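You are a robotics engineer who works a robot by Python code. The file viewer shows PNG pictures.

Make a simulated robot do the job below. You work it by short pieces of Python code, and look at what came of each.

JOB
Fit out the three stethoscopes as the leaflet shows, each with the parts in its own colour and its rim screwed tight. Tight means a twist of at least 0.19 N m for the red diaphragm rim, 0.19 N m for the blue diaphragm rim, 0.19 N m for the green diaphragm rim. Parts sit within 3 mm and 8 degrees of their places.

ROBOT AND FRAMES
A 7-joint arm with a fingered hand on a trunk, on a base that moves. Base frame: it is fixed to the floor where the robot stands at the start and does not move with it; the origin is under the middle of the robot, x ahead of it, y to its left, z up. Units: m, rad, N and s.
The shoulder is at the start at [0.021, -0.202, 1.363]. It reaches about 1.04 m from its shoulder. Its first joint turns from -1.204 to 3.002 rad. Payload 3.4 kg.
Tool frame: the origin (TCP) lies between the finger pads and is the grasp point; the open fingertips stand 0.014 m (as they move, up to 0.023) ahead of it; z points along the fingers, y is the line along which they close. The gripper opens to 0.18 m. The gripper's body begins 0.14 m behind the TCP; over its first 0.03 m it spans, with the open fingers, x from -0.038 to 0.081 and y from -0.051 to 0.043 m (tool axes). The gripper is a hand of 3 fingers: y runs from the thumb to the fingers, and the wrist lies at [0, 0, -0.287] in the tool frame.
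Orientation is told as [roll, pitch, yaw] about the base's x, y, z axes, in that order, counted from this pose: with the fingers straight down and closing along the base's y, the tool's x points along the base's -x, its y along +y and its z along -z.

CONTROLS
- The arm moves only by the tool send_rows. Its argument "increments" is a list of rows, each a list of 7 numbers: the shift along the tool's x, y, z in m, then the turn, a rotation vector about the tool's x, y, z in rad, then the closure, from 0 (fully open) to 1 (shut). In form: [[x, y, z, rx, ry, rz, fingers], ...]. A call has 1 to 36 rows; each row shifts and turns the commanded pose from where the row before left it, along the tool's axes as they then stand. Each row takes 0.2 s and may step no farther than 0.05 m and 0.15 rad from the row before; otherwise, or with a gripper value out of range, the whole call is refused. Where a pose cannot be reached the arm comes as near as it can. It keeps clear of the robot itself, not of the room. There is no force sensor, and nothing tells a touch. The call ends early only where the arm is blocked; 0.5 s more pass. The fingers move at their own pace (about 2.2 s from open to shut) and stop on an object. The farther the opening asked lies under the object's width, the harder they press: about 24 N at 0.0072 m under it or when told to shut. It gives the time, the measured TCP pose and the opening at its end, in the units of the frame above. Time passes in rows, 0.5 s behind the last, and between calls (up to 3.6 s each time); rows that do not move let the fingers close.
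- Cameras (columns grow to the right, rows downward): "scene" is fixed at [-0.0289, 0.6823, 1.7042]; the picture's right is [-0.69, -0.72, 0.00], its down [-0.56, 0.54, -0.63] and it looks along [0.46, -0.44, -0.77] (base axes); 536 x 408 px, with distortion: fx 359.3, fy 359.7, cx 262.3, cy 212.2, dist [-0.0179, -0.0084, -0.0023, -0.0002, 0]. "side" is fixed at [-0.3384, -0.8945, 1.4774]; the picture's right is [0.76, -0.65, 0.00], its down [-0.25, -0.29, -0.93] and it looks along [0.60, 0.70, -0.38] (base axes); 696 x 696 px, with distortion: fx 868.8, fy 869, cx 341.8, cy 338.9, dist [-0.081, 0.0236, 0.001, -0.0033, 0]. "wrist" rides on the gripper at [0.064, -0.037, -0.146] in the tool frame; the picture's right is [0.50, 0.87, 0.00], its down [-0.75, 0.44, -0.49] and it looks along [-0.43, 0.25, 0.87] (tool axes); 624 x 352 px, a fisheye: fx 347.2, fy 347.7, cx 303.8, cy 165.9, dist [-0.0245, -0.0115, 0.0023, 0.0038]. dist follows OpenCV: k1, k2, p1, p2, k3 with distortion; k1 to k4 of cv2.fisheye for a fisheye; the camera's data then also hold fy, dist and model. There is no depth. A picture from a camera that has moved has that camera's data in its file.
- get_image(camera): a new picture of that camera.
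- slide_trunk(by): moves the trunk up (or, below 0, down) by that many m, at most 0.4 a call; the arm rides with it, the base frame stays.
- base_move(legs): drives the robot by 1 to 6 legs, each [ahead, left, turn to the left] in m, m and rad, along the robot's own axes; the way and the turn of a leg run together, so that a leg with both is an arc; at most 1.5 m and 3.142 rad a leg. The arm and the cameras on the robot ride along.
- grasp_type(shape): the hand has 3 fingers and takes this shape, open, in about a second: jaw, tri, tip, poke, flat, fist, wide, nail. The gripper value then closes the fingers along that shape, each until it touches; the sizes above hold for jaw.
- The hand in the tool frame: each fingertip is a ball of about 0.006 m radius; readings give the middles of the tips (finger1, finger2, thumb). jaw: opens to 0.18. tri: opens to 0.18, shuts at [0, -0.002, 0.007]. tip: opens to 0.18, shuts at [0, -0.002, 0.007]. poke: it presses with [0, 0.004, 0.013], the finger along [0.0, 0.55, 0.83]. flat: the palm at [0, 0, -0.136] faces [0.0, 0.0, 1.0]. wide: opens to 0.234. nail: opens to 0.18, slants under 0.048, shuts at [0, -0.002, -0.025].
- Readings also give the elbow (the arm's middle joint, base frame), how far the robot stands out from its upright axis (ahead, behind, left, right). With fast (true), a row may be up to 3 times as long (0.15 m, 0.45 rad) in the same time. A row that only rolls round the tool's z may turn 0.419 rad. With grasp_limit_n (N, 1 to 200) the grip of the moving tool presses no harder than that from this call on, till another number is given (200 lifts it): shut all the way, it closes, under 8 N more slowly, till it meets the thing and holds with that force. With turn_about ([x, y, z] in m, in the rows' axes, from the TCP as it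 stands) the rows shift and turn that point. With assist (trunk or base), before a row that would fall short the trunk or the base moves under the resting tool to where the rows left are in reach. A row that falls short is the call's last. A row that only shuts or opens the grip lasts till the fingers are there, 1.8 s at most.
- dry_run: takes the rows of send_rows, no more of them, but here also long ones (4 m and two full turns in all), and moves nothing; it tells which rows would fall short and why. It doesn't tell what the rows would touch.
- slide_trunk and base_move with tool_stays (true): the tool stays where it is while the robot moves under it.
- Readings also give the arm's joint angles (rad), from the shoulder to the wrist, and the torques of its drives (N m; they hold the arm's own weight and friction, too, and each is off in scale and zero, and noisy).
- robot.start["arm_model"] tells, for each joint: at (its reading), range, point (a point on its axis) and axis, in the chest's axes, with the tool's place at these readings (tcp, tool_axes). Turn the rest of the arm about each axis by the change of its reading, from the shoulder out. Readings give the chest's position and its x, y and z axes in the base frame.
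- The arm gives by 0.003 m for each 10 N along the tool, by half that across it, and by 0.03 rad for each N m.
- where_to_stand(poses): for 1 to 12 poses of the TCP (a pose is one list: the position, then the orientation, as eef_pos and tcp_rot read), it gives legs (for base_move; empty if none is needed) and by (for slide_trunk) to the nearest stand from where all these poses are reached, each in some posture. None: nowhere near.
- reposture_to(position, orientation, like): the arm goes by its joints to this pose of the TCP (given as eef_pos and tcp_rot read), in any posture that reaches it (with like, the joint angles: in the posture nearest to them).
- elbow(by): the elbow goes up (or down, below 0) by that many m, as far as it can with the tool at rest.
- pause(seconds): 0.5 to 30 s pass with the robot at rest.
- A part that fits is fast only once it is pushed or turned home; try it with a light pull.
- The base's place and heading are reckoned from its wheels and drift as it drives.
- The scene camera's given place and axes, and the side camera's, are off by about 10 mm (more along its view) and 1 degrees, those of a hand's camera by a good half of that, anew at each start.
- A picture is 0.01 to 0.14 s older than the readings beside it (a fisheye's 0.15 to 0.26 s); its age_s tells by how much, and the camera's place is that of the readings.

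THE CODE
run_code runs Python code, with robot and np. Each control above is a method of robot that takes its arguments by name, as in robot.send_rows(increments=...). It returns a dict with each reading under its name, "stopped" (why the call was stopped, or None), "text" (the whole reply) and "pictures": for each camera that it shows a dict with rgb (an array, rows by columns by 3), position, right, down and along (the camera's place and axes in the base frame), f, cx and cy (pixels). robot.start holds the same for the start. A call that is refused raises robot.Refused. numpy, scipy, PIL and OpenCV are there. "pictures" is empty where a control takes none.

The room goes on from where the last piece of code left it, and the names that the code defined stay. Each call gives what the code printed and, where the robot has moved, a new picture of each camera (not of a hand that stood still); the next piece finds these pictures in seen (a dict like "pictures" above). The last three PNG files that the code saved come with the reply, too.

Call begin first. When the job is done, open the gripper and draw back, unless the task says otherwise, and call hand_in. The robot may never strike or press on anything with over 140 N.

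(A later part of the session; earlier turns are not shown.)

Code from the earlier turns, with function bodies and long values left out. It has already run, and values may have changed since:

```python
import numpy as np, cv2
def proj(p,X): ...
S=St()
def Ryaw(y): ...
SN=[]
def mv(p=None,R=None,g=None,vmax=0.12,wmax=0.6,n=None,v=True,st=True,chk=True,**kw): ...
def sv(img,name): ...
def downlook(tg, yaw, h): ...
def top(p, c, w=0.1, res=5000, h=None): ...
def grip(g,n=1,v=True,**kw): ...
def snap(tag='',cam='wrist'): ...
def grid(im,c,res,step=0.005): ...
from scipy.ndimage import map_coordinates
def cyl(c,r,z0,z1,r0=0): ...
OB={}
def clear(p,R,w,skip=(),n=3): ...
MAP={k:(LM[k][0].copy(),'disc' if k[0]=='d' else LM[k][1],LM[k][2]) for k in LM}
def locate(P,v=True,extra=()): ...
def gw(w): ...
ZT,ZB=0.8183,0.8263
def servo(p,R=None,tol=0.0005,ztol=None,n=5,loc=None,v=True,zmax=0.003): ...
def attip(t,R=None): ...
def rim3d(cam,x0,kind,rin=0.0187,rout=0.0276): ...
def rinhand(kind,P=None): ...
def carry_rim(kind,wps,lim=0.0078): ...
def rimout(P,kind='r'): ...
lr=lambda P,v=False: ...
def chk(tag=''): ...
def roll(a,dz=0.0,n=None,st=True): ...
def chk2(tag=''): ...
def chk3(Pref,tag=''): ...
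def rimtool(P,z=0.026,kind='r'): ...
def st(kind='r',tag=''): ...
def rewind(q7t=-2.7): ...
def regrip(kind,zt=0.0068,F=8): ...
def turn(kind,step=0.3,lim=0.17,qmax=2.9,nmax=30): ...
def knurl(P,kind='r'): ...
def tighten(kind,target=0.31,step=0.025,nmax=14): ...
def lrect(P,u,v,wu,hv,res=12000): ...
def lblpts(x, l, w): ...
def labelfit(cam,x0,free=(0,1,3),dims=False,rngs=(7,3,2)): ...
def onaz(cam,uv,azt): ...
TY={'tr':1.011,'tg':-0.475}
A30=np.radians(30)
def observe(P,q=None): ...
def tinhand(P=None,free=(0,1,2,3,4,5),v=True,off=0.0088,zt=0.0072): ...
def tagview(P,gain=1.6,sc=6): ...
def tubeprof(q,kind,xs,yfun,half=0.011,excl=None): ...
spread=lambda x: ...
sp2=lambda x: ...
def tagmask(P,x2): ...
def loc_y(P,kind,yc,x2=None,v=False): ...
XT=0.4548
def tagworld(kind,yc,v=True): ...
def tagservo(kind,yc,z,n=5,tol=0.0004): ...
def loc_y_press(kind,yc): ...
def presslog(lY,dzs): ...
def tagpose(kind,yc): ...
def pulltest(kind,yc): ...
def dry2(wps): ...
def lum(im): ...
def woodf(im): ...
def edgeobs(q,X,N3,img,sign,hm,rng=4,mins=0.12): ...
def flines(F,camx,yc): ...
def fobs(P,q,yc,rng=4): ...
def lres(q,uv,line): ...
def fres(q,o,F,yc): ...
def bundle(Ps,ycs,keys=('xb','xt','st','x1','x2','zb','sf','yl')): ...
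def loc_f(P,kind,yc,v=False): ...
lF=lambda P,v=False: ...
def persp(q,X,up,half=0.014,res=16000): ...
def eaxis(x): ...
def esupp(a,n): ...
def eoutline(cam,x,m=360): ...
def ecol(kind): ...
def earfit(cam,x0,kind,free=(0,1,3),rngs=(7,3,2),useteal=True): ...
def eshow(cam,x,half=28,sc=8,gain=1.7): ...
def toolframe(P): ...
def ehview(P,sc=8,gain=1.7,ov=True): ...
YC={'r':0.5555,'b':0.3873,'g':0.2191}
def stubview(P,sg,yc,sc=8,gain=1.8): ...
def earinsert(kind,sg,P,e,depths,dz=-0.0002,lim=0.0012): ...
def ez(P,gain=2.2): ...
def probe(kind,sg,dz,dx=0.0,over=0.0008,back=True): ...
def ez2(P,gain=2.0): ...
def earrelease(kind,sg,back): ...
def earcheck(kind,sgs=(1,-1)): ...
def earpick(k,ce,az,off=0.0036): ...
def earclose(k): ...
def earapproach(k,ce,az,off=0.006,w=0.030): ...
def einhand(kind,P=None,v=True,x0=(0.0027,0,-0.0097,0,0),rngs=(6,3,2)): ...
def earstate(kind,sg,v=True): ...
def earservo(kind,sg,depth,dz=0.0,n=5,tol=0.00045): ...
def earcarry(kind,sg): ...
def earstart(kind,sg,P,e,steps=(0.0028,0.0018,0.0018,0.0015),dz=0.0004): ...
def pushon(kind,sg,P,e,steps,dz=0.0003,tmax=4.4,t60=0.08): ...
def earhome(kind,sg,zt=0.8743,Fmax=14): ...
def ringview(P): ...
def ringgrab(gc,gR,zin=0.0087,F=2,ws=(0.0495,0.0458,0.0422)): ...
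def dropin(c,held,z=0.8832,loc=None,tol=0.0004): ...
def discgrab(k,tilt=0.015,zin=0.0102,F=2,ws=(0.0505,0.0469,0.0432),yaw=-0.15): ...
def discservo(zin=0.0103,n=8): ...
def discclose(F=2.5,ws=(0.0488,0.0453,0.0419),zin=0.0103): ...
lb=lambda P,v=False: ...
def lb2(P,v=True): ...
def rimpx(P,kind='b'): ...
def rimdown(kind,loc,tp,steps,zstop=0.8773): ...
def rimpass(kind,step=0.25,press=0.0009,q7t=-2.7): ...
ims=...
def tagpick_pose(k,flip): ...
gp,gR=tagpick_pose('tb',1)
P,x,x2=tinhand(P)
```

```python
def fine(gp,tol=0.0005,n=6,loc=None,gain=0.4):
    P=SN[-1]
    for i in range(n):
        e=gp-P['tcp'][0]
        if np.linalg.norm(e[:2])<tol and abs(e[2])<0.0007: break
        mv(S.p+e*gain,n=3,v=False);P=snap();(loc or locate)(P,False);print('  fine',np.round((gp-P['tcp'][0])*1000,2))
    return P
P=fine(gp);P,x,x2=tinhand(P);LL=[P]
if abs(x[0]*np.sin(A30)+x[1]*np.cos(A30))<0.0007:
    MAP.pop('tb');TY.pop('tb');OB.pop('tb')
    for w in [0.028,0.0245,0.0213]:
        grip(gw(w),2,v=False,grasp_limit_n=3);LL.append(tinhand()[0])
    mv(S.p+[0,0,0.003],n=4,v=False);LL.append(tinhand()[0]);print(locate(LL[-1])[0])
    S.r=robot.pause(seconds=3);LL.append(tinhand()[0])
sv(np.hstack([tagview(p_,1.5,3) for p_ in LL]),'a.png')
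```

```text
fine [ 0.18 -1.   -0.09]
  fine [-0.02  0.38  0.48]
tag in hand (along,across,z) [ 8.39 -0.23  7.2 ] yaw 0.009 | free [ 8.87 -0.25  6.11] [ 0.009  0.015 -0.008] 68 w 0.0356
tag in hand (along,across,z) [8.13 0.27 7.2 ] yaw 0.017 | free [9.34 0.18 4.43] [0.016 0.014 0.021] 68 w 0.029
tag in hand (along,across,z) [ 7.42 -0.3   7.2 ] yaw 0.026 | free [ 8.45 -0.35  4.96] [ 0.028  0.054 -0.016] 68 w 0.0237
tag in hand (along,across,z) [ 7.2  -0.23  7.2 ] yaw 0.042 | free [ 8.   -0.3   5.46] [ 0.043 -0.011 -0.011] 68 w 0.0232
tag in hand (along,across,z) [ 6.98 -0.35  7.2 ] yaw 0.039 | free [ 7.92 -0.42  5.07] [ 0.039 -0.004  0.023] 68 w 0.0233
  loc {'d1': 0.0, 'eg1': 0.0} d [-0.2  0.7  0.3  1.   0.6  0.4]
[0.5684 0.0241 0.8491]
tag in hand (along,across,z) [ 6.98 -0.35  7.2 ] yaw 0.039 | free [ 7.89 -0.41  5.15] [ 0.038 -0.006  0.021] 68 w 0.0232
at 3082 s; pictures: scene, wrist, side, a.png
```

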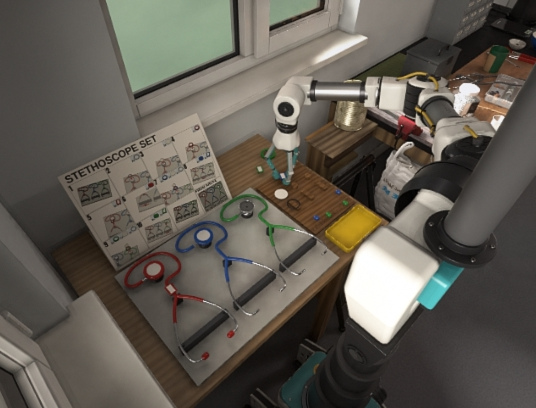

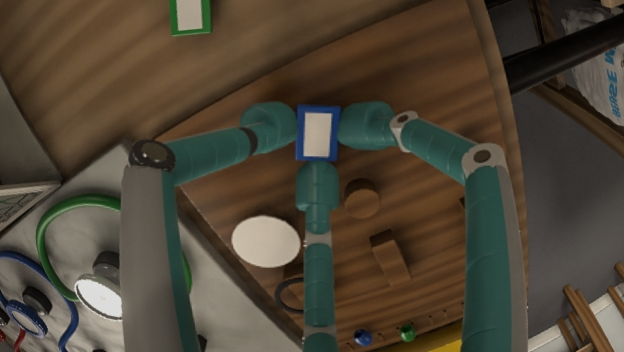

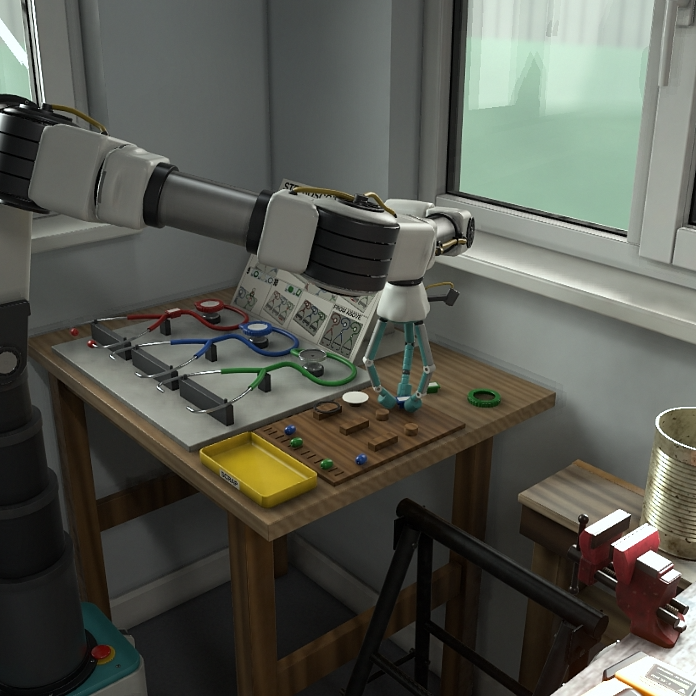

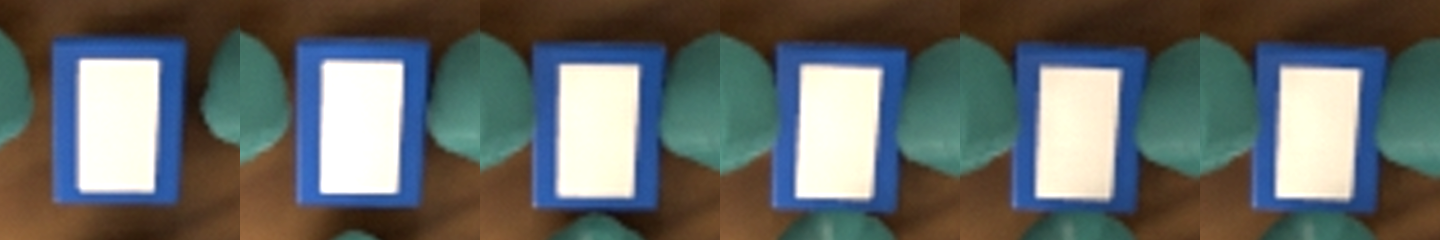

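```python
mv(S.p+[0,0,0.008],vmax=0.02,v=False);P,x,x2=tinhand()
assert abs(x[0]*np.cos(A30)-x[1]*np.sin(A30)-0.007)<0.001
mv([S.p[0],S.p[1],0.91],vmax=0.05,v=False);tinhand()
mv([0.47,0.14,0.91],Ryaw(2.4),vmax=0.08,v=False);tinhand()
mv([XT-0.008,YC['b'],0.912],Ryaw(2.618+0.039),vmax=0.08,v=False)
P,cw,an=tagworld('b',0.3872)
```

```text
tag in hand (along,across,z) [ 6.77 -0.03  7.2 ] yaw 0.031 | free [ 7.52 -0.1   5.5 ] [ 0.031 -0.04  -0.011] 68 w 0.0239
tag in hand (along,across,z) [ 7.43 -0.54  7.2 ] yaw 0.009 | free [ 9.01 -0.63  3.7 ] [ 0.01   0.022 -0.008] 68 w 0.0235
tag in hand (along,across,z) [ 7.05 -0.43  7.2 ] yaw 0.035 | free [ 8.17 -0.52  4.68] [ 0.032 -0.     0.023] 68 w 0.0236
  loc_y n 9 14 3 d0 [0.2 0.7 0.6 0.3 0.2 0.2] d [0.4 0.5 0.5 0.3 0.3 0.4]
 tag world [0.4552 0.3867 0.9019] err mm [ 0.36 -0.48] yaw 0.005 free z,tilts 5.4 [-0.067 -0.009] tq [21.58, -1.01, 10.32, 2.05, 0.64, 0.06, 0.05]
at 3104 s; pictures: scene, wrist, side
```

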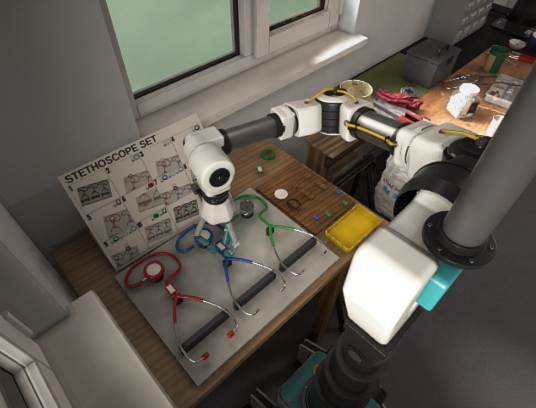

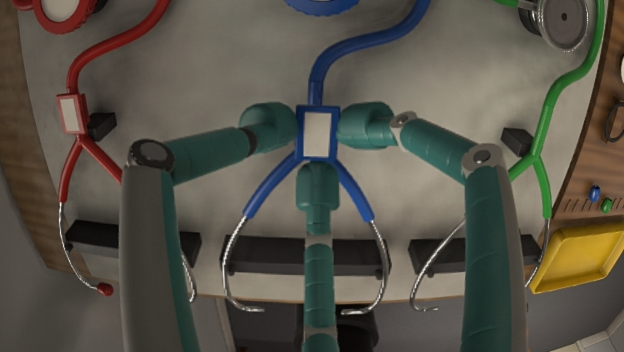

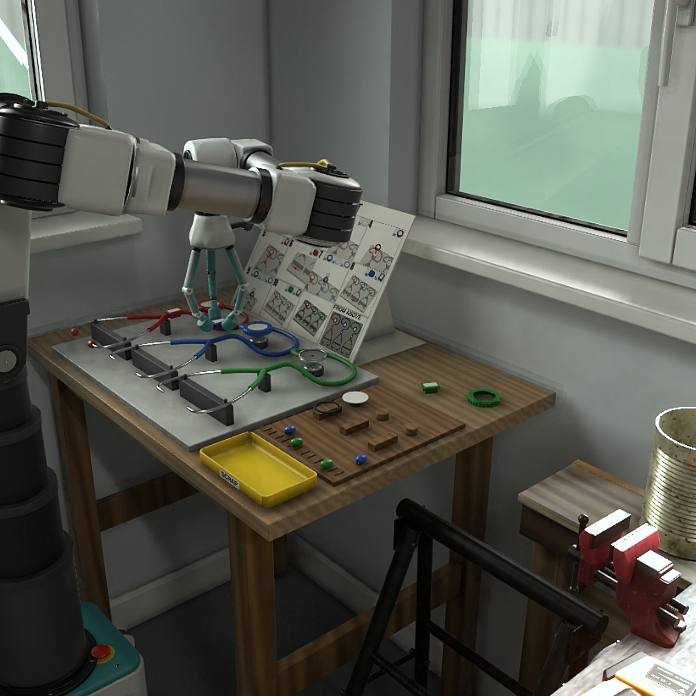

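```python
ycb=0.3872
P=tagservo('b',ycb,0.888);LL=[P]
for i in range(6):
    P,cw,an=tagworld('b',ycb,False) if i==0 else (P,cw,an)
    if cw[2]<0.8787: break
    e=np.array([XT,ycb])-cw[:2]
    mv(S.p+np.r_[np.clip(e*0.45,-0.0004,0.0004),-min(0.002,cw[2]-0.8778)],n=3,v=False);P,cw,an=tagworld('b',ycb,False);LL.append(P)
sv(np.hstack([tagview(p_,1.5,3) for p_ in LL]),'a.png')
```

```text
loc_y n 9 14 3 d0 [0.2 0.7 0.6 0.3 0.2 0.2] d [0.4 0.5 0.5 0.3 0.3 0.3]
 tag world [0.4551 0.3867 0.9019] err mm [ 0.34 -0.48] yaw 0.004 free z,tilts 5.6 [-0.059 -0.009] tq [21.58, -1.01, 10.32, 2.05, 0.64, 0.06, 0.05]
  loc_y n 6 13 6 d0 [-0.5  0.  -0.3  0.2  1.1 -0.1] d [-0.3  0.2 -0.3  0.2  1.1  0. ]
 tag world [0.455  0.3873 0.8894] err mm [0.23 0.08] yaw 0.002 free z,tilts 5.5 [ 0.006 -0.014] tq [21.73, -1.23, 10.0, 2.11, 0.67, 0.1, 0.03]
  loc_y n 6 14 5 d0 [-0.5  0.3  0.3 -0.1  0.5 -0.6] d [-0.5  0.7  0.2 -0.1  0.5 -0.6]
 tag world [0.4545 0.3868 0.8877] err mm [-0.3  -0.37] yaw 0.018 free z,tilts 4.3 [0.027 0.026] tq [21.73, -1.09, 10.36, 2.13, 0.66, 0.11, 0.02]
  loc_y n 6 14 6 d0 [-0.2 -0.9  0.9 -1.  -0.4 -0.9] d [-0.  -1.1  0.8 -1.  -0.4 -0.8]
 tag world [0.4544 0.3872 0.8887] err mm [-0.4  -0.04] yaw 0.011 free z,tilts 4.0 [ 0.027 -0.008] tq [21.69, -1.11, 10.07, 2.34, 0.62, 0.13, 0.02]
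 tag world [0.4544 0.3871 0.8887] err mm [-0.38 -0.07] yaw 0.006 free z,tilts 3.9 [ 0.027 -0.008] tq [21.69, -1.11, 10.07, 2.34, 0.62, 0.13, 0.02]
 tag world [0.4541 0.3873 0.887 ] err mm [-0.68  0.14] yaw 0.007 free z,tilts 4.7 [ 0.04  -0.035] tq [21.8, -1.3, 10.09, 2.29, 0.63, 0.07, 0.06]
 tag world [0.4549 0.3872 0.8849] err mm [ 0.07 -0.  ] yaw -0.002 free z,tilts 5.2 [-0.099 -0.02 ] tq [21.64, -1.31, 9.99, 2.05, 0.67, 0.1, 0.06]
 tag world [0.4551 0.3865 0.8824] err mm [ 0.28 -0.73] yaw -0.029 free z,tilts 6.3 [-0.078 -0.04 ] tq [21.71, -1.28, 10.03, 2.12, 0.7, 0.07, 0.01]
 tag world [0.4555 0.3876 0.8811] err mm [0.66 0.45] yaw -0.01 free z,tilts 4.8 [ 0.059 -0.017] tq [21.73, -1.26, 9.88, 2.15, 0.63, 0.02, 0.03]
 tag world [0.456  0.3875 0.8793] err mm [1.23 0.28] yaw -0.004 free z,tilts 4.4 [ 0.049 -0.018] tq [21.6, -1.56, 9.65, 2.16, 0.7, -0.02, 0.0]
 tag world [0.4543 0.3871 0.8775] err mm [-0.51 -0.15] yaw -0.003 free z,tilts 4.7 [ 0.048 -0.034] tq [20.54, -1.29, 9.2, 1.85, 0.49, -0.04, 0.03]
at 3133 s; pictures: scene, wrist, side, a.png
```

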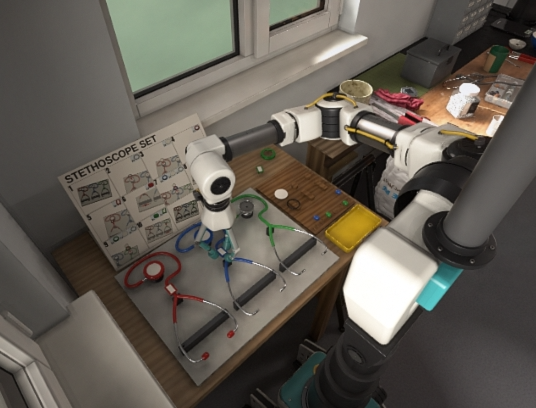

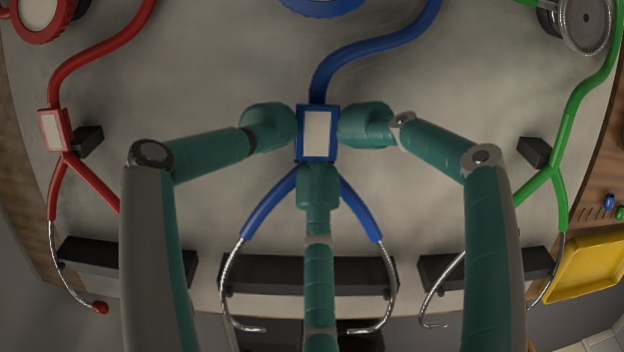

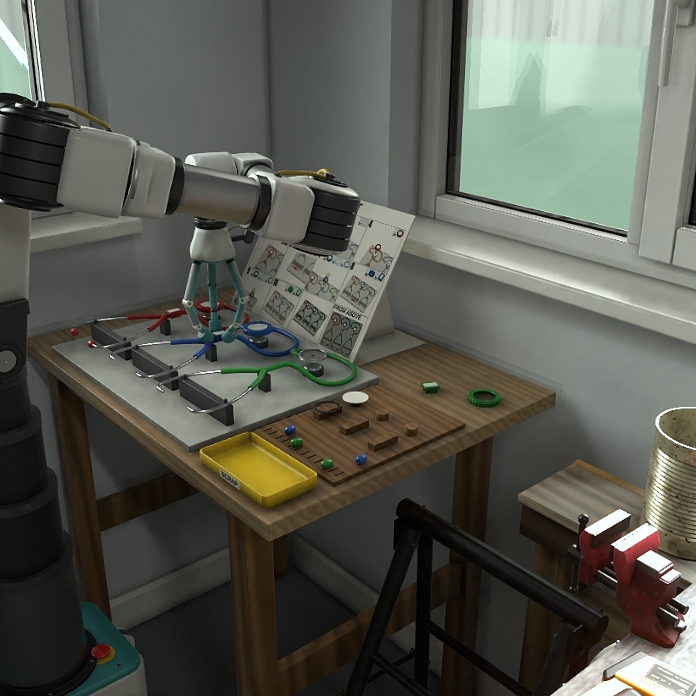

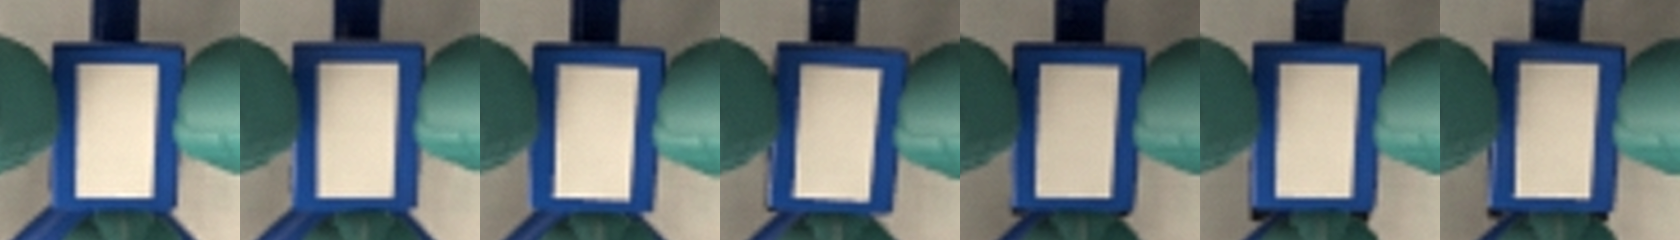

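```python
mv(S.p+[0.0003,0,0.0006],n=3,v=False);P,cw,an=tagworld('b',ycb,False)
grip(gw(0.034),2);P1,x=tagpose('b',ycb)
mv(S.p+[0,0,0.02],vmax=0.03,v=False);P2,x=tagpose('b',ycb)
sv(np.hstack([tagview(p_,1.5,5) for p_ in (P,P1,P2)]),'a.png')
```

```text
tag world [0.4545 0.387  0.8777] err mm [-0.28 -0.16] yaw -0.007 free z,tilts 4.8 [ 0.045 -0.029] tq [20.29, -0.92, 9.04, 1.97, 0.47, 0.02, 0.04]
g 0.8111111111111111 w 0.0318 [[0.019, 0.0114, 0.007], [-0.0145, 0.0091, 0.0047], [0.0, -0.0218, 0.0068]]
tcp [0.4476 0.3863 0.8847] tag [ 0.4557  0.3874  0.8751 -0.0085 -0.1127  0.0015] | z fixed [ 0.4555  0.3874  0.8745 -0.0084 -0.1013  0.    ] 68
tcp [0.4476 0.3876 0.9036] tag [ 0.4558  0.3874  0.8752 -0.0243 -0.0479  0.0105] | z fixed [ 0.4555  0.3873  0.8745 -0.0247 -0.0492  0.    ] 66
at 3142 s; pictures: scene, wrist, side, a.png
```

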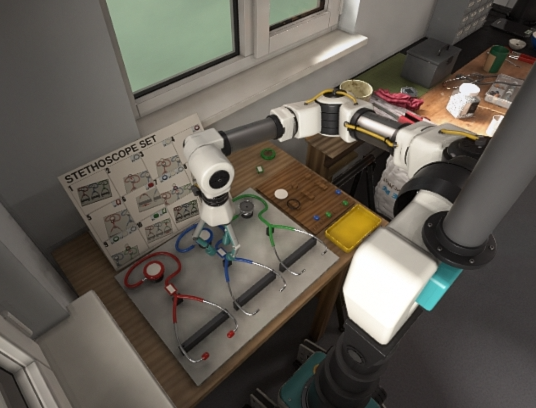

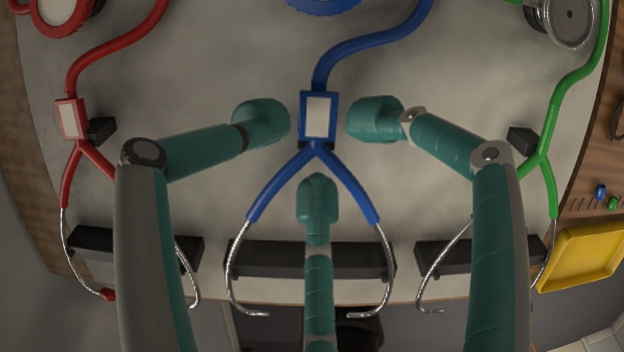

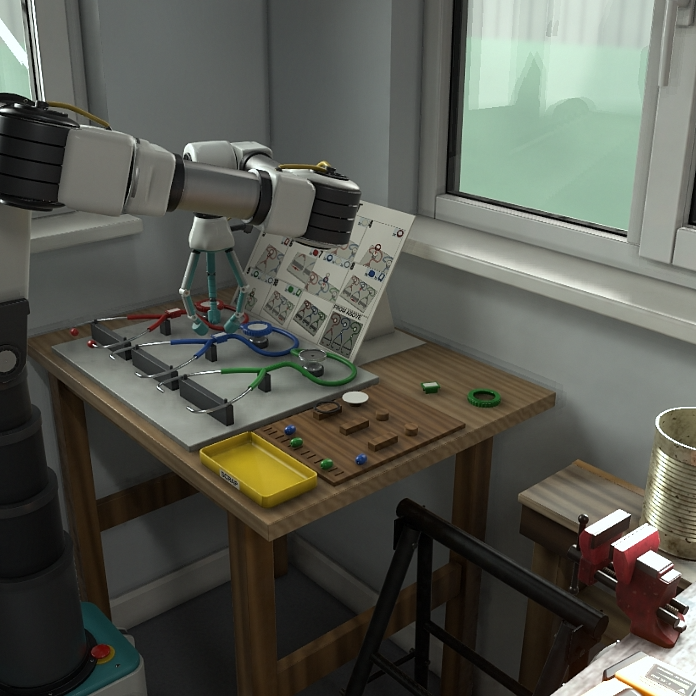

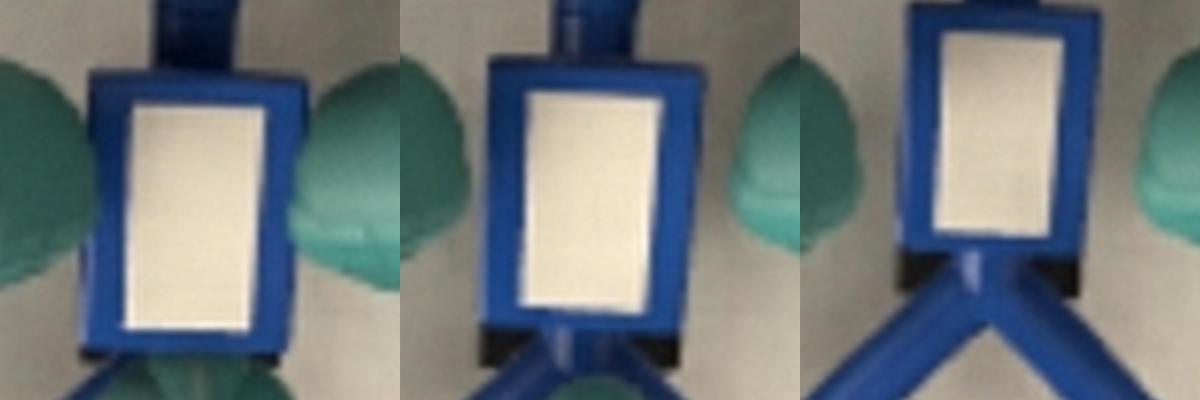

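```python
lY=loc_y_press('b',ycb)
mv([XT+0.0005,ycb,S.p[2]+0.002],Ryaw(2.618),vmax=0.03,v=False)
grip(gw(0.004),3,grasp_limit_n=20)
mv(S.p-[0,0,0.008],vmax=0.02,v=False)
P=servo([XT+0.0005,ycb,0.895],None,tol=0.0006,ztol=0.0008,n=4,loc=lY,zmax=0.004)
LL=presslog(lY,[0,0.003,0.002,0.0015,0.0015])
sv(np.hstack([tagview(p_,1.5,4) for p_ in LL]),'a.png')
```

```text
g 0.9777777777777777 w 0.0031 [[0.0069, 0.0043, 0.0073], [-0.0073, 0.0045, 0.007], [-0.0001, -0.0089, 0.0079]]
  servo err mm [-1.72  1.59 -3.41] mrad [0. 0. 0.]
  servo err mm [0.56 0.29 1.03] mrad [0. 0. 0.]
  servo err mm [ 0.02  0.5  -0.55] mrad [0. 0. 0.]
cmd z 0.8995 vis [0.4553 0.3867 0.8956] eef 0.8952 tq [21.42, -1.16, 10.11, 2.05, 0.62, 0.06, 0.03] tips z [0.0073, 0.007, 0.0079] 0.0031
cmd z 0.8965 vis [0.4553 0.3868 0.8928] eef 0.8927 tq [21.82, -1.22, 9.88, 1.92, 0.62, 0.05, 0.03] tips z [0.0073, 0.007, 0.0079] 0.0031
cmd z 0.8945 vis [0.456  0.3875 0.8913] eef 0.8911 tq [21.8, -1.12, 10.05, 2.09, 0.67, 0.05, 0.03] tips z [0.0073, 0.007, 0.0079] 0.0031
cmd z 0.8930 vis [0.4551 0.3865 0.8903] eef 0.8907 tq [20.78, -1.0, 8.95, 1.9, 0.51, -0.14, 0.05] tips z [0.0073, 0.0061, 0.007] 0.0053
cmd z 0.8915 vis [0.455  0.3865 0.8905] eef 0.8908 tq [18.75, -0.82, 7.37, 1.44, 0.1, -0.08, 0.01] tips z [0.0073, 0.0061, 0.007] 0.0046
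at 3185 s; pictures: scene, wrist, side, a.png
```

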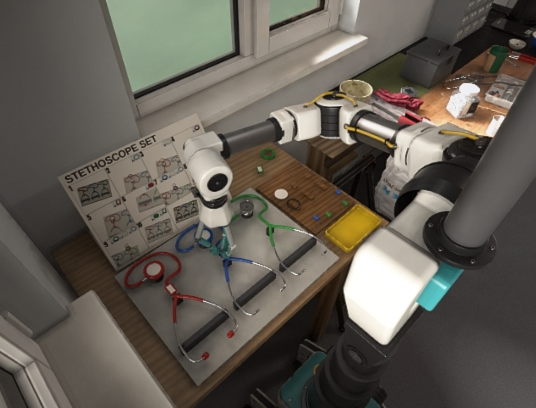

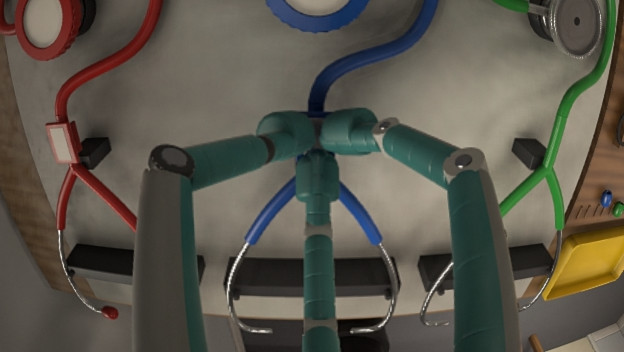

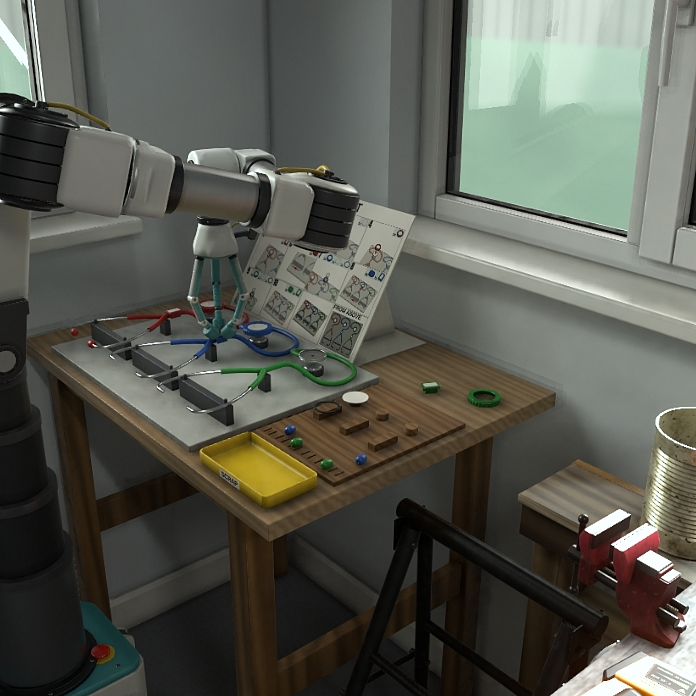

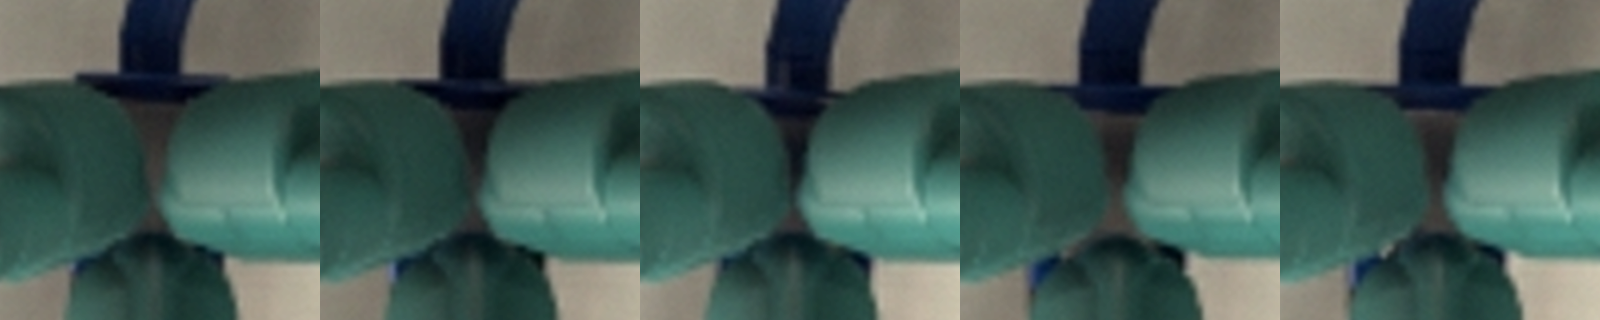

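```python
LL=presslog(lY,[0.001])
mv(S.p+[0,0,0.015],vmax=0.02,v=False);grip(gw(0.038),2,grasp_limit_n=3);P,x=tagpose('b',ycb)
LL=pulltest('b',ycb)
sv(np.hstack([tagview(p_,1.5,4) for p_ in [P]+LL]),'a.png')
```

```text
cmd z 0.8905 vis [0.4552 0.3864 0.8904] eef 0.8908 tq [18.31, -0.75, 6.93, 1.16, -0.05, -0.1, 0.0] tips z [0.0073, 0.0061, 0.007] 0.0047
g 0.7888888888888889 w 0.0386 [[0.0208, 0.013, 0.0073], [-0.0219, 0.0135, 0.0072], [-0.0002, -0.0248, 0.007]]
tcp [0.4564 0.3873 0.9014] tag [ 0.4568  0.3873  0.8775 -0.0149 -0.0026  0.0044] | z fixed [ 0.4555  0.3872  0.8745 -0.0162 -0.0329  0.    ] 68
  servo err mm [-2.81  1.29 -1.08] mrad [-0.9 -0.7 -1.4]
  servo err mm [ 0.42  0.85 -0.01] mrad [-1.5 -0.4 -1.7]
  servo err mm [-0.05  0.1   0.47] mrad [-0.8 -0.4 -2.6]
  servo err mm [ 0.43 -0.33 -0.1 ] mrad [-1.4 -1.  -2.1]
tcp [0.4488 0.3875 0.8835] tag [ 0.457   0.3873  0.876  -0.0195  0.0157  0.0127] | z fixed [ 0.4558  0.3873  0.8745 -0.0197 -0.0161  0.    ] 68
g 0.8388888888888889 w 0.0275 [[0.0187, 0.0094, 0.0077], [-0.0188, 0.0109, 0.0065], [0.0003, -0.0215, 0.0087]]
g 0.8777777777777778 w 0.0242 [[0.0163, 0.0102, 0.0071], [-0.0125, 0.0067, 0.0065], [0.0008, -0.0179, 0.0068]]
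tcp [0.4491 0.3875 0.8835] tag [ 0.457   0.3874  0.876  -0.0163 -0.0022 -0.0141] | z fixed [ 0.4558  0.3873  0.8745 -0.017  -0.0027  0.    ] 67
[22.91, -1.85, 9.85, 2.58, 1.02, 0.24, 0.01]
tcp [0.4491 0.3878 0.8853] tag [ 0.4561  0.3873  0.875  -0.0209  0.0155  0.0204] | z fixed [ 0.4557  0.3872  0.8745 -0.0202 -0.0004  0.    ] 68
[23.6, -2.43, 10.81, 2.96, 1.38, 0.09, 0.04] 0.0232
tcp [0.4488 0.388  0.8892] tag [ 0.4563  0.3872  0.8753 -0.0092 -0.0222 -0.0019] | z fixed [ 0.4557  0.3872  0.8745 -0.011  -0.0266  0.    ] 64
[21.74, -1.72, 8.92, 2.34, 0.71, -0.14, -0.01] 0.0216
at 3217 s; pictures: scene, wrist, side, a.png
```

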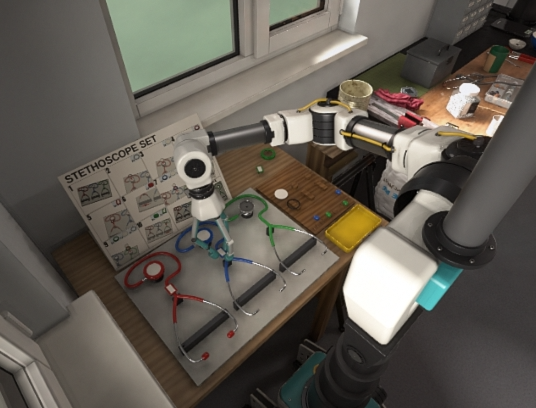

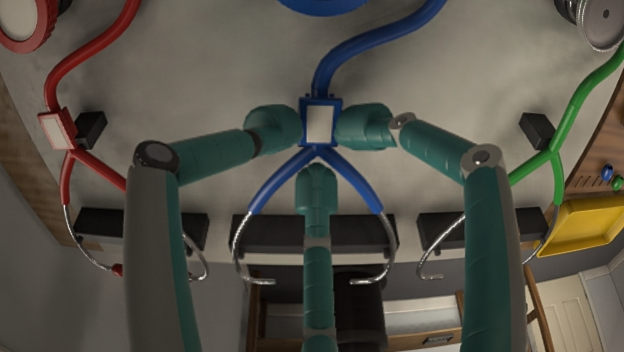

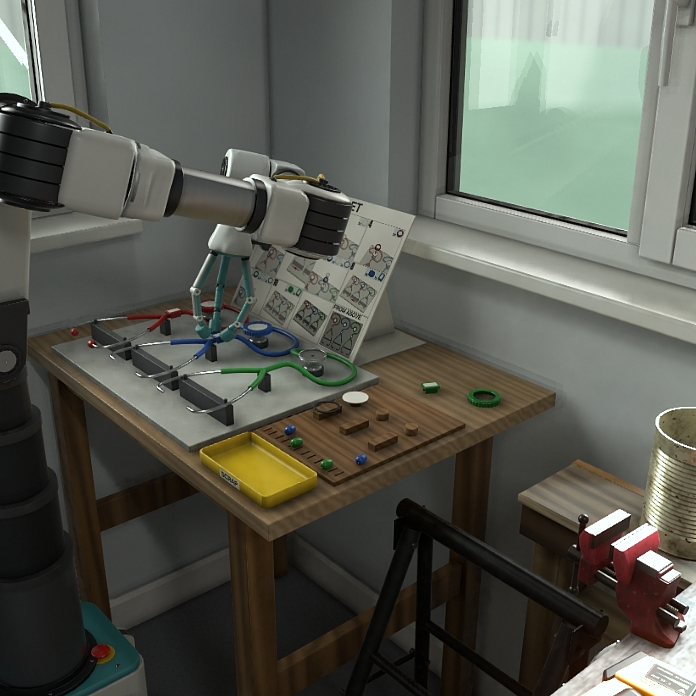

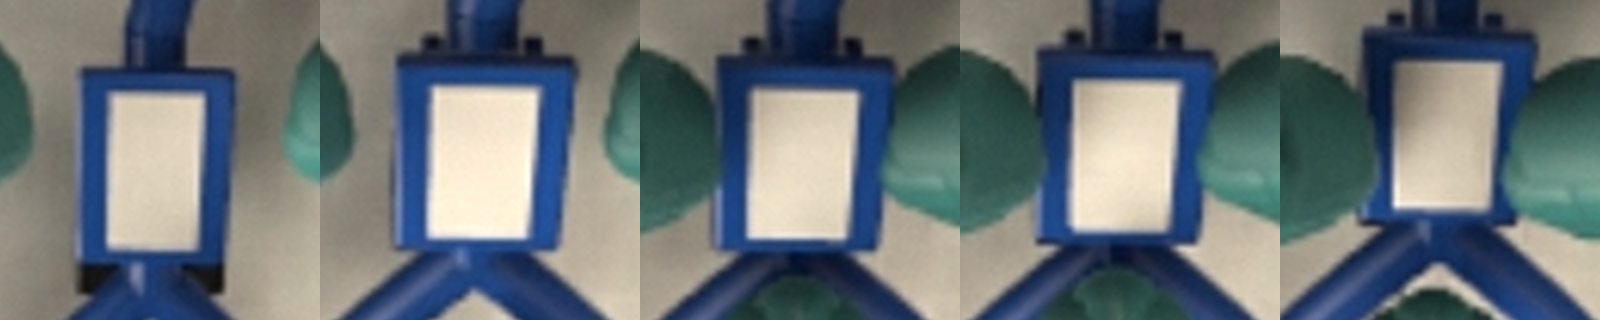

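```python
grip(gw(0.045),2,v=False);mv(S.p+[0,0,0.03],vmax=0.04,v=False)
mv([0.42,0.20,0.93],Ryaw(2.618),g=gw(0.12),v=False)
RB=[]
for tg_,yaw in [([0.362,0.055,0.83],2.618),([0.362,0.0,0.83],2.618),([0.362,-0.045,0.83],2.618)]:
    p_,R_=downlook(tg_,yaw,0.045);mv(p_,R_,v=False);P=snap('ribs');locate(P);RB.append(P);print(P['tcp'][0])
ims=[]
for P,cy in zip(RB,[0.055,0.0,-0.045]):
    cc=np.array([0.355,cy,ZB+0.002]);ims.append(grid(top(P['q'],cc,0.09,7000)*1.7,cc,7000))
sv(np.hstack(ims),'a.png')
```

```text
loc {'eb1': 0.0, 'eg1': 0.2, 'eg2': 0.1} d [-0.5 -0.5 -0.2  0.4  0.3  0.4]
[0.3973 0.0537 0.8703]
  loc {'eb1': 0.3, 'eg1': 0.2, 'eg2': 0.5} d [ 1.4 -0.7  0.3  0.2  0.1  0.4]
[ 0.3966 -0.0023  0.869 ]
  loc {'eg1': 0.1, 'eb2': 0.2, 'eg2': 0.1} d [ 0.3 -1.  -0.2 -0.1  0.4  0.5]
[ 0.3974 -0.0484  0.8708]
at 3240 s; pictures: scene, wrist, side, a.png
```

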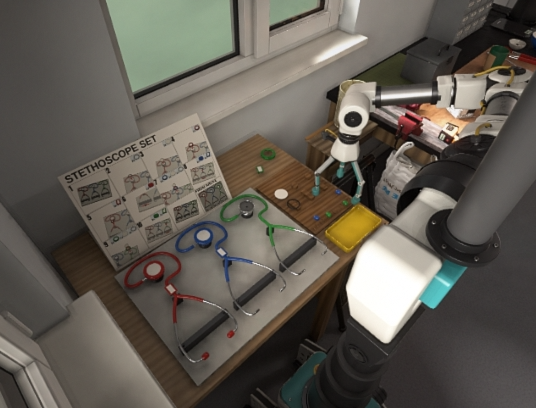

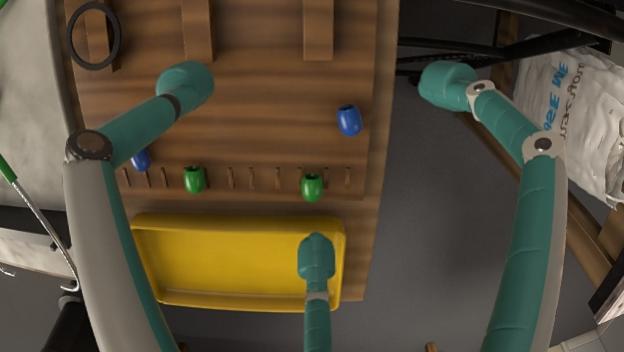

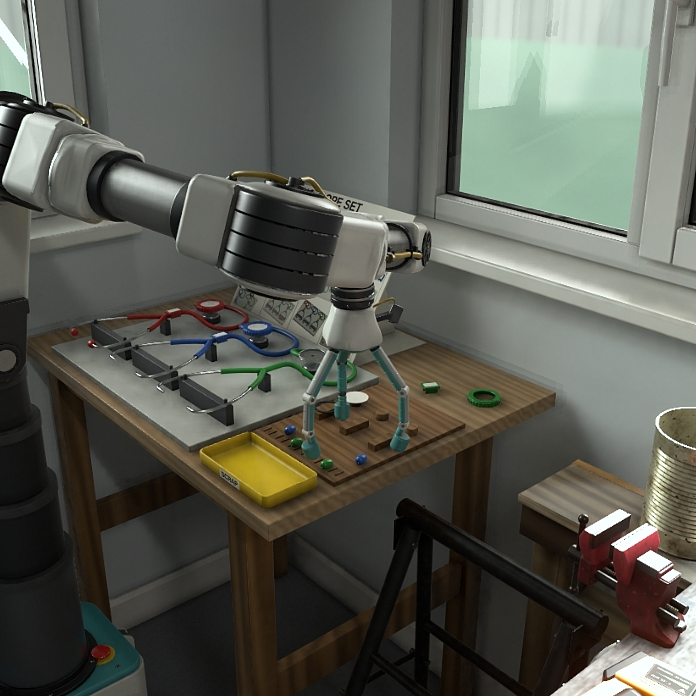

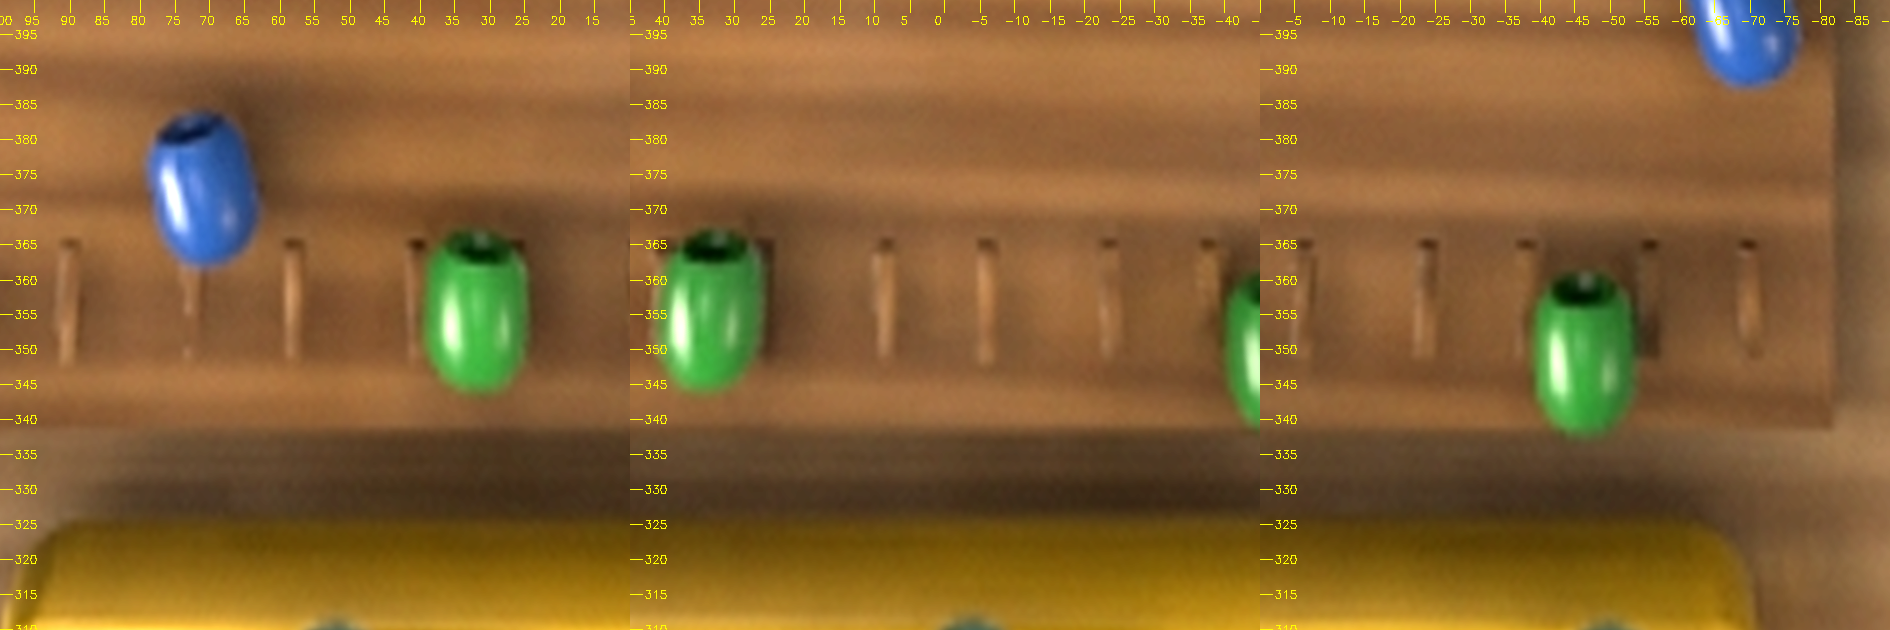

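```python
EP={}
for k,az,Ps in [('eb1',0.11,[0,1]),('eb2',0.3,[2]),('eg1',-0.1,[0,1,2]),('eg2',0,[0,1,2])]:
    for i in Ps:
        try:
            x,n=earfit(RB[i]['q'],np.r_[MAP[k][0],az],k[1]);print(k,i,x,n)
            if x is not None: EP.setdefault(k,[]).append(x)
        except Exception as e: print(k,i,e)
```

```text
eb1 0 [0.3753 0.0706 0.8332 0.2901 0.    ] (64, -0.42, 0.2)
eb1 1 [0.375  0.0704 0.8332 0.3607 0.    ] (64, -0.52, 0.18)
eb2 2 [ 0.3998 -0.0683  0.8333  0.1575  0.    ] (64, -0.41, 0.12)
eg1 0 [ 0.3583  0.0327  0.8331 -0.0822  0.    ] (64, -0.31, 0.15)
eg1 1 [ 0.3582  0.0328  0.8331 -0.2203  0.    ] (64, -0.45, 0.19)
eg1 2 [ 0.3579  0.0329  0.8331 -0.3729  0.    ] (64, -0.71, 0.23)
eg2 0 [ 0.3523 -0.0462  0.8334  0.1779  0.    ] (64, -0.55, 0.23)
eg2 1 [ 0.3526 -0.0461  0.8334  0.0814  0.    ] (64, -0.34, 0.15)
eg2 2 [ 0.3526 -0.0462  0.8334 -0.0508  0.    ] (64, -0.35, 0.22)
at 3240 s; pictures: none, as the robot has not moved
```

```python
def boreaz(q,x,kind):
    ch={'b':2,'g':1,'r':0}[kind];img=q['rgb'][...,ch].astype(float);az=0.0
    for it in range(3):
        a=np.array([np.cos(az),np.sin(az),0]);t=np.array([-a[1],a[0],0]);b=x[:3]+0.009*a
        u,w_=np.meshgrid(np.linspace(-0.005,0.005,41),np.linspace(-0.004,0.004,33));X=b+u[...,None]*t+w_[...,None]*[0,0,1]
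        uv=proj(q,X.reshape(-1,3));v=map_coordinates(img,[uv[:,1],uv[:,0]],order=3).reshape(u.shape)
        body=np.median(map_coordinates(img,proj(q,x[:3]+[[0,0,0.005],[0.002,0,0.005],[0.004,0,0.005]]).T[::-1],order=1))
        m=np.clip(v.min()+0.3*(body-v.min())-v,0,None)*(np.hypot(u,w_*1.2)<0.0048)
        az+=np.arctan((m*u).sum()/m.sum()/0.009)
    return az
for k,Ps in [('eb1',[0,1]),('eb2',[2]),('eg1',[0,1,2]),('eg2',[0,1,2])]:
    print(k,[round(boreaz(RB[i]['q'],x,k[1]),3) for i,x in zip(Ps,EP[k])])
sv(eshow(RB[2]['q'],EP['eb2'][0],26,10),'a.png')
```

```text
eb1 [0.167, 0.16]
eb2 [0.161]
eg1 [-0.092, 0.007, 0.004]
eg2 [-0.03, -0.06, 0.104]
at 3240 s; pictures: a.png
```

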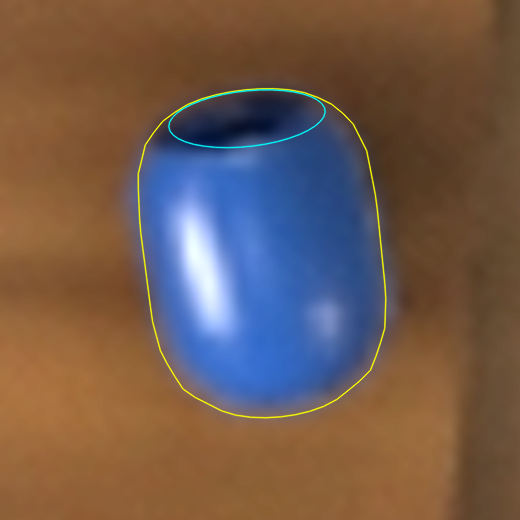

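```python
mv([S.p[0],S.p[1],0.885],vmax=0.05,v=False);grip(gw(0.04),2,v=False)
P=earpick('eb2',[0.3999,-0.0683],0.18)
print(boreaz(P['ecam'],P['ex'],'b'),S.r['joint torques']); sv(ehview(P),'a.png')
```

```text
servo err mm [-2.39  2.64 -0.81] mrad [-0.8 -3.9 -0.4]
  servo err mm [-0.84  0.21 -0.35] mrad [-1.6 -3.3  0.5]
  servo err mm [-0.28 -0.15 -0.85] mrad [-1.7 -4.   0.1]
  servo err mm [-0.08 -0.61  0.11] mrad [-1.2 -3.6  0.3]
  servo err mm [-0.88  0.49 -0.64] mrad [-1.6 -3.2  0.2]
  servo err mm [ 0.78 -0.57  0.19] mrad [-1.5 -3.5  0.2]
  servo err mm [-0.26 -0.49 -0.11] mrad [-1.6 -2.5  0.1]
  loc {'eb1': 0.3, 'eg2': 0.6} d [ 0.5 -1.2  0.5 -0.1  0.5 -0.1]
[ 0.3966 -0.0685  0.8431] [ 0.3964 -0.0689  0.843 ]
ear in hand (array([ 3.57, -0.44, -9.7 ]), 0.061) (64, -0.05, 0.09) w 0.0256 [19.2 17.8 18.2]
-0.5535966089455622 [10.67, 8.85, 9.16, 1.33, 0.63, 0.08, 0.06]
at 3275 s; pictures: scene, wrist, side, a.png
```

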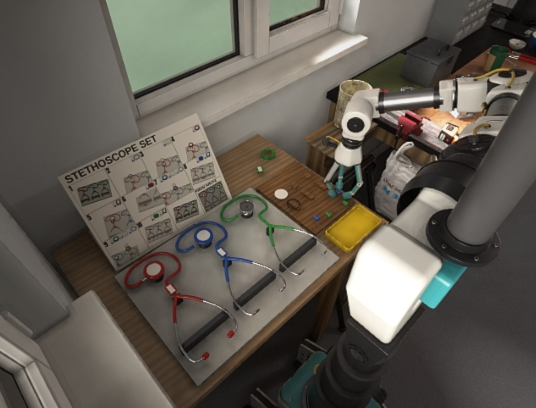

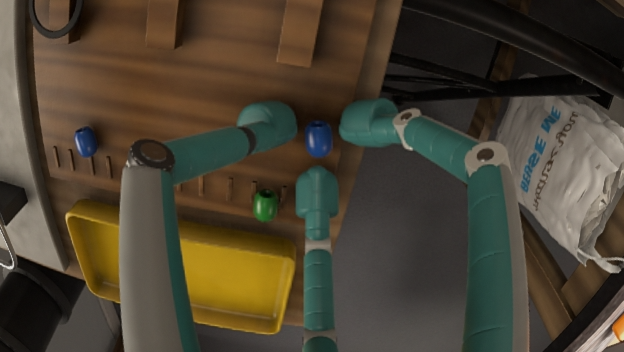

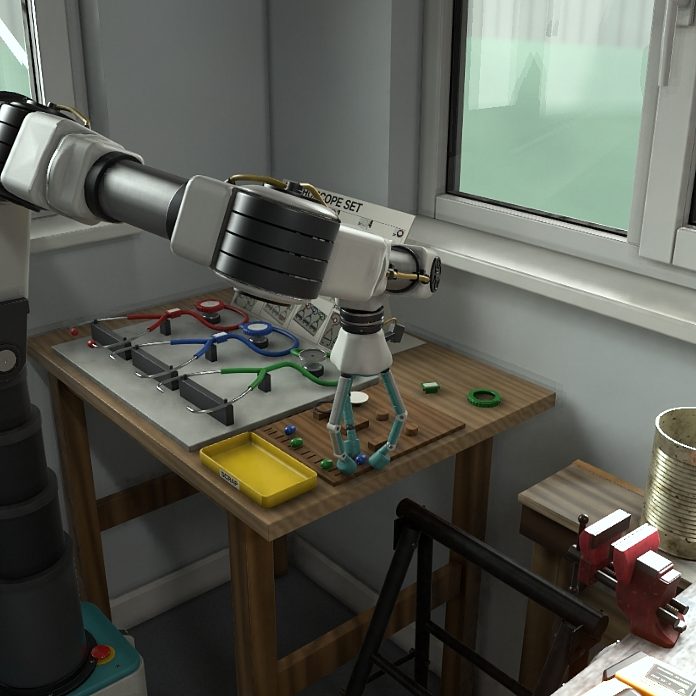

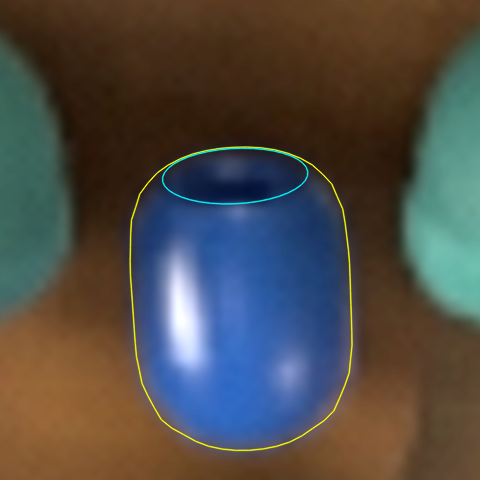

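```python
LL=earclose('eb2');sv(np.hstack([ehview(p_,5) for p_ in LL]),'a.png')
```

```text
ear in hand (array([ 3.31, -0.38, -9.7 ]), 0.06) (54, 0.06, 0.1) w 0.0198 [16.2 15.9 15.9]
ear in hand (array([ 2.75, -0.46, -9.7 ]), 0.154) (27, 0.12, 0.08) w 0.0163 [14.4 12.3 13.8]
ear in hand (array([ 3.1 , -0.16, -9.7 ]), 0.127) (22, 0.08, 0.1) w 0.0143 [12.8 11.2 12.9]
ear in hand (array([ 2.95, -0.01, -9.7 ]), 0.134) (21, 0.08, 0.08) w 0.0156 [14.1 10.4 12.9]
ear in hand (array([ 3.24,  0.2 , -9.7 ]), 0.176) (22, 0.12, 0.07) w 0.0141 [12.4 10.4 12.9]
at 3293 s; pictures: scene, wrist, side, a.png
```

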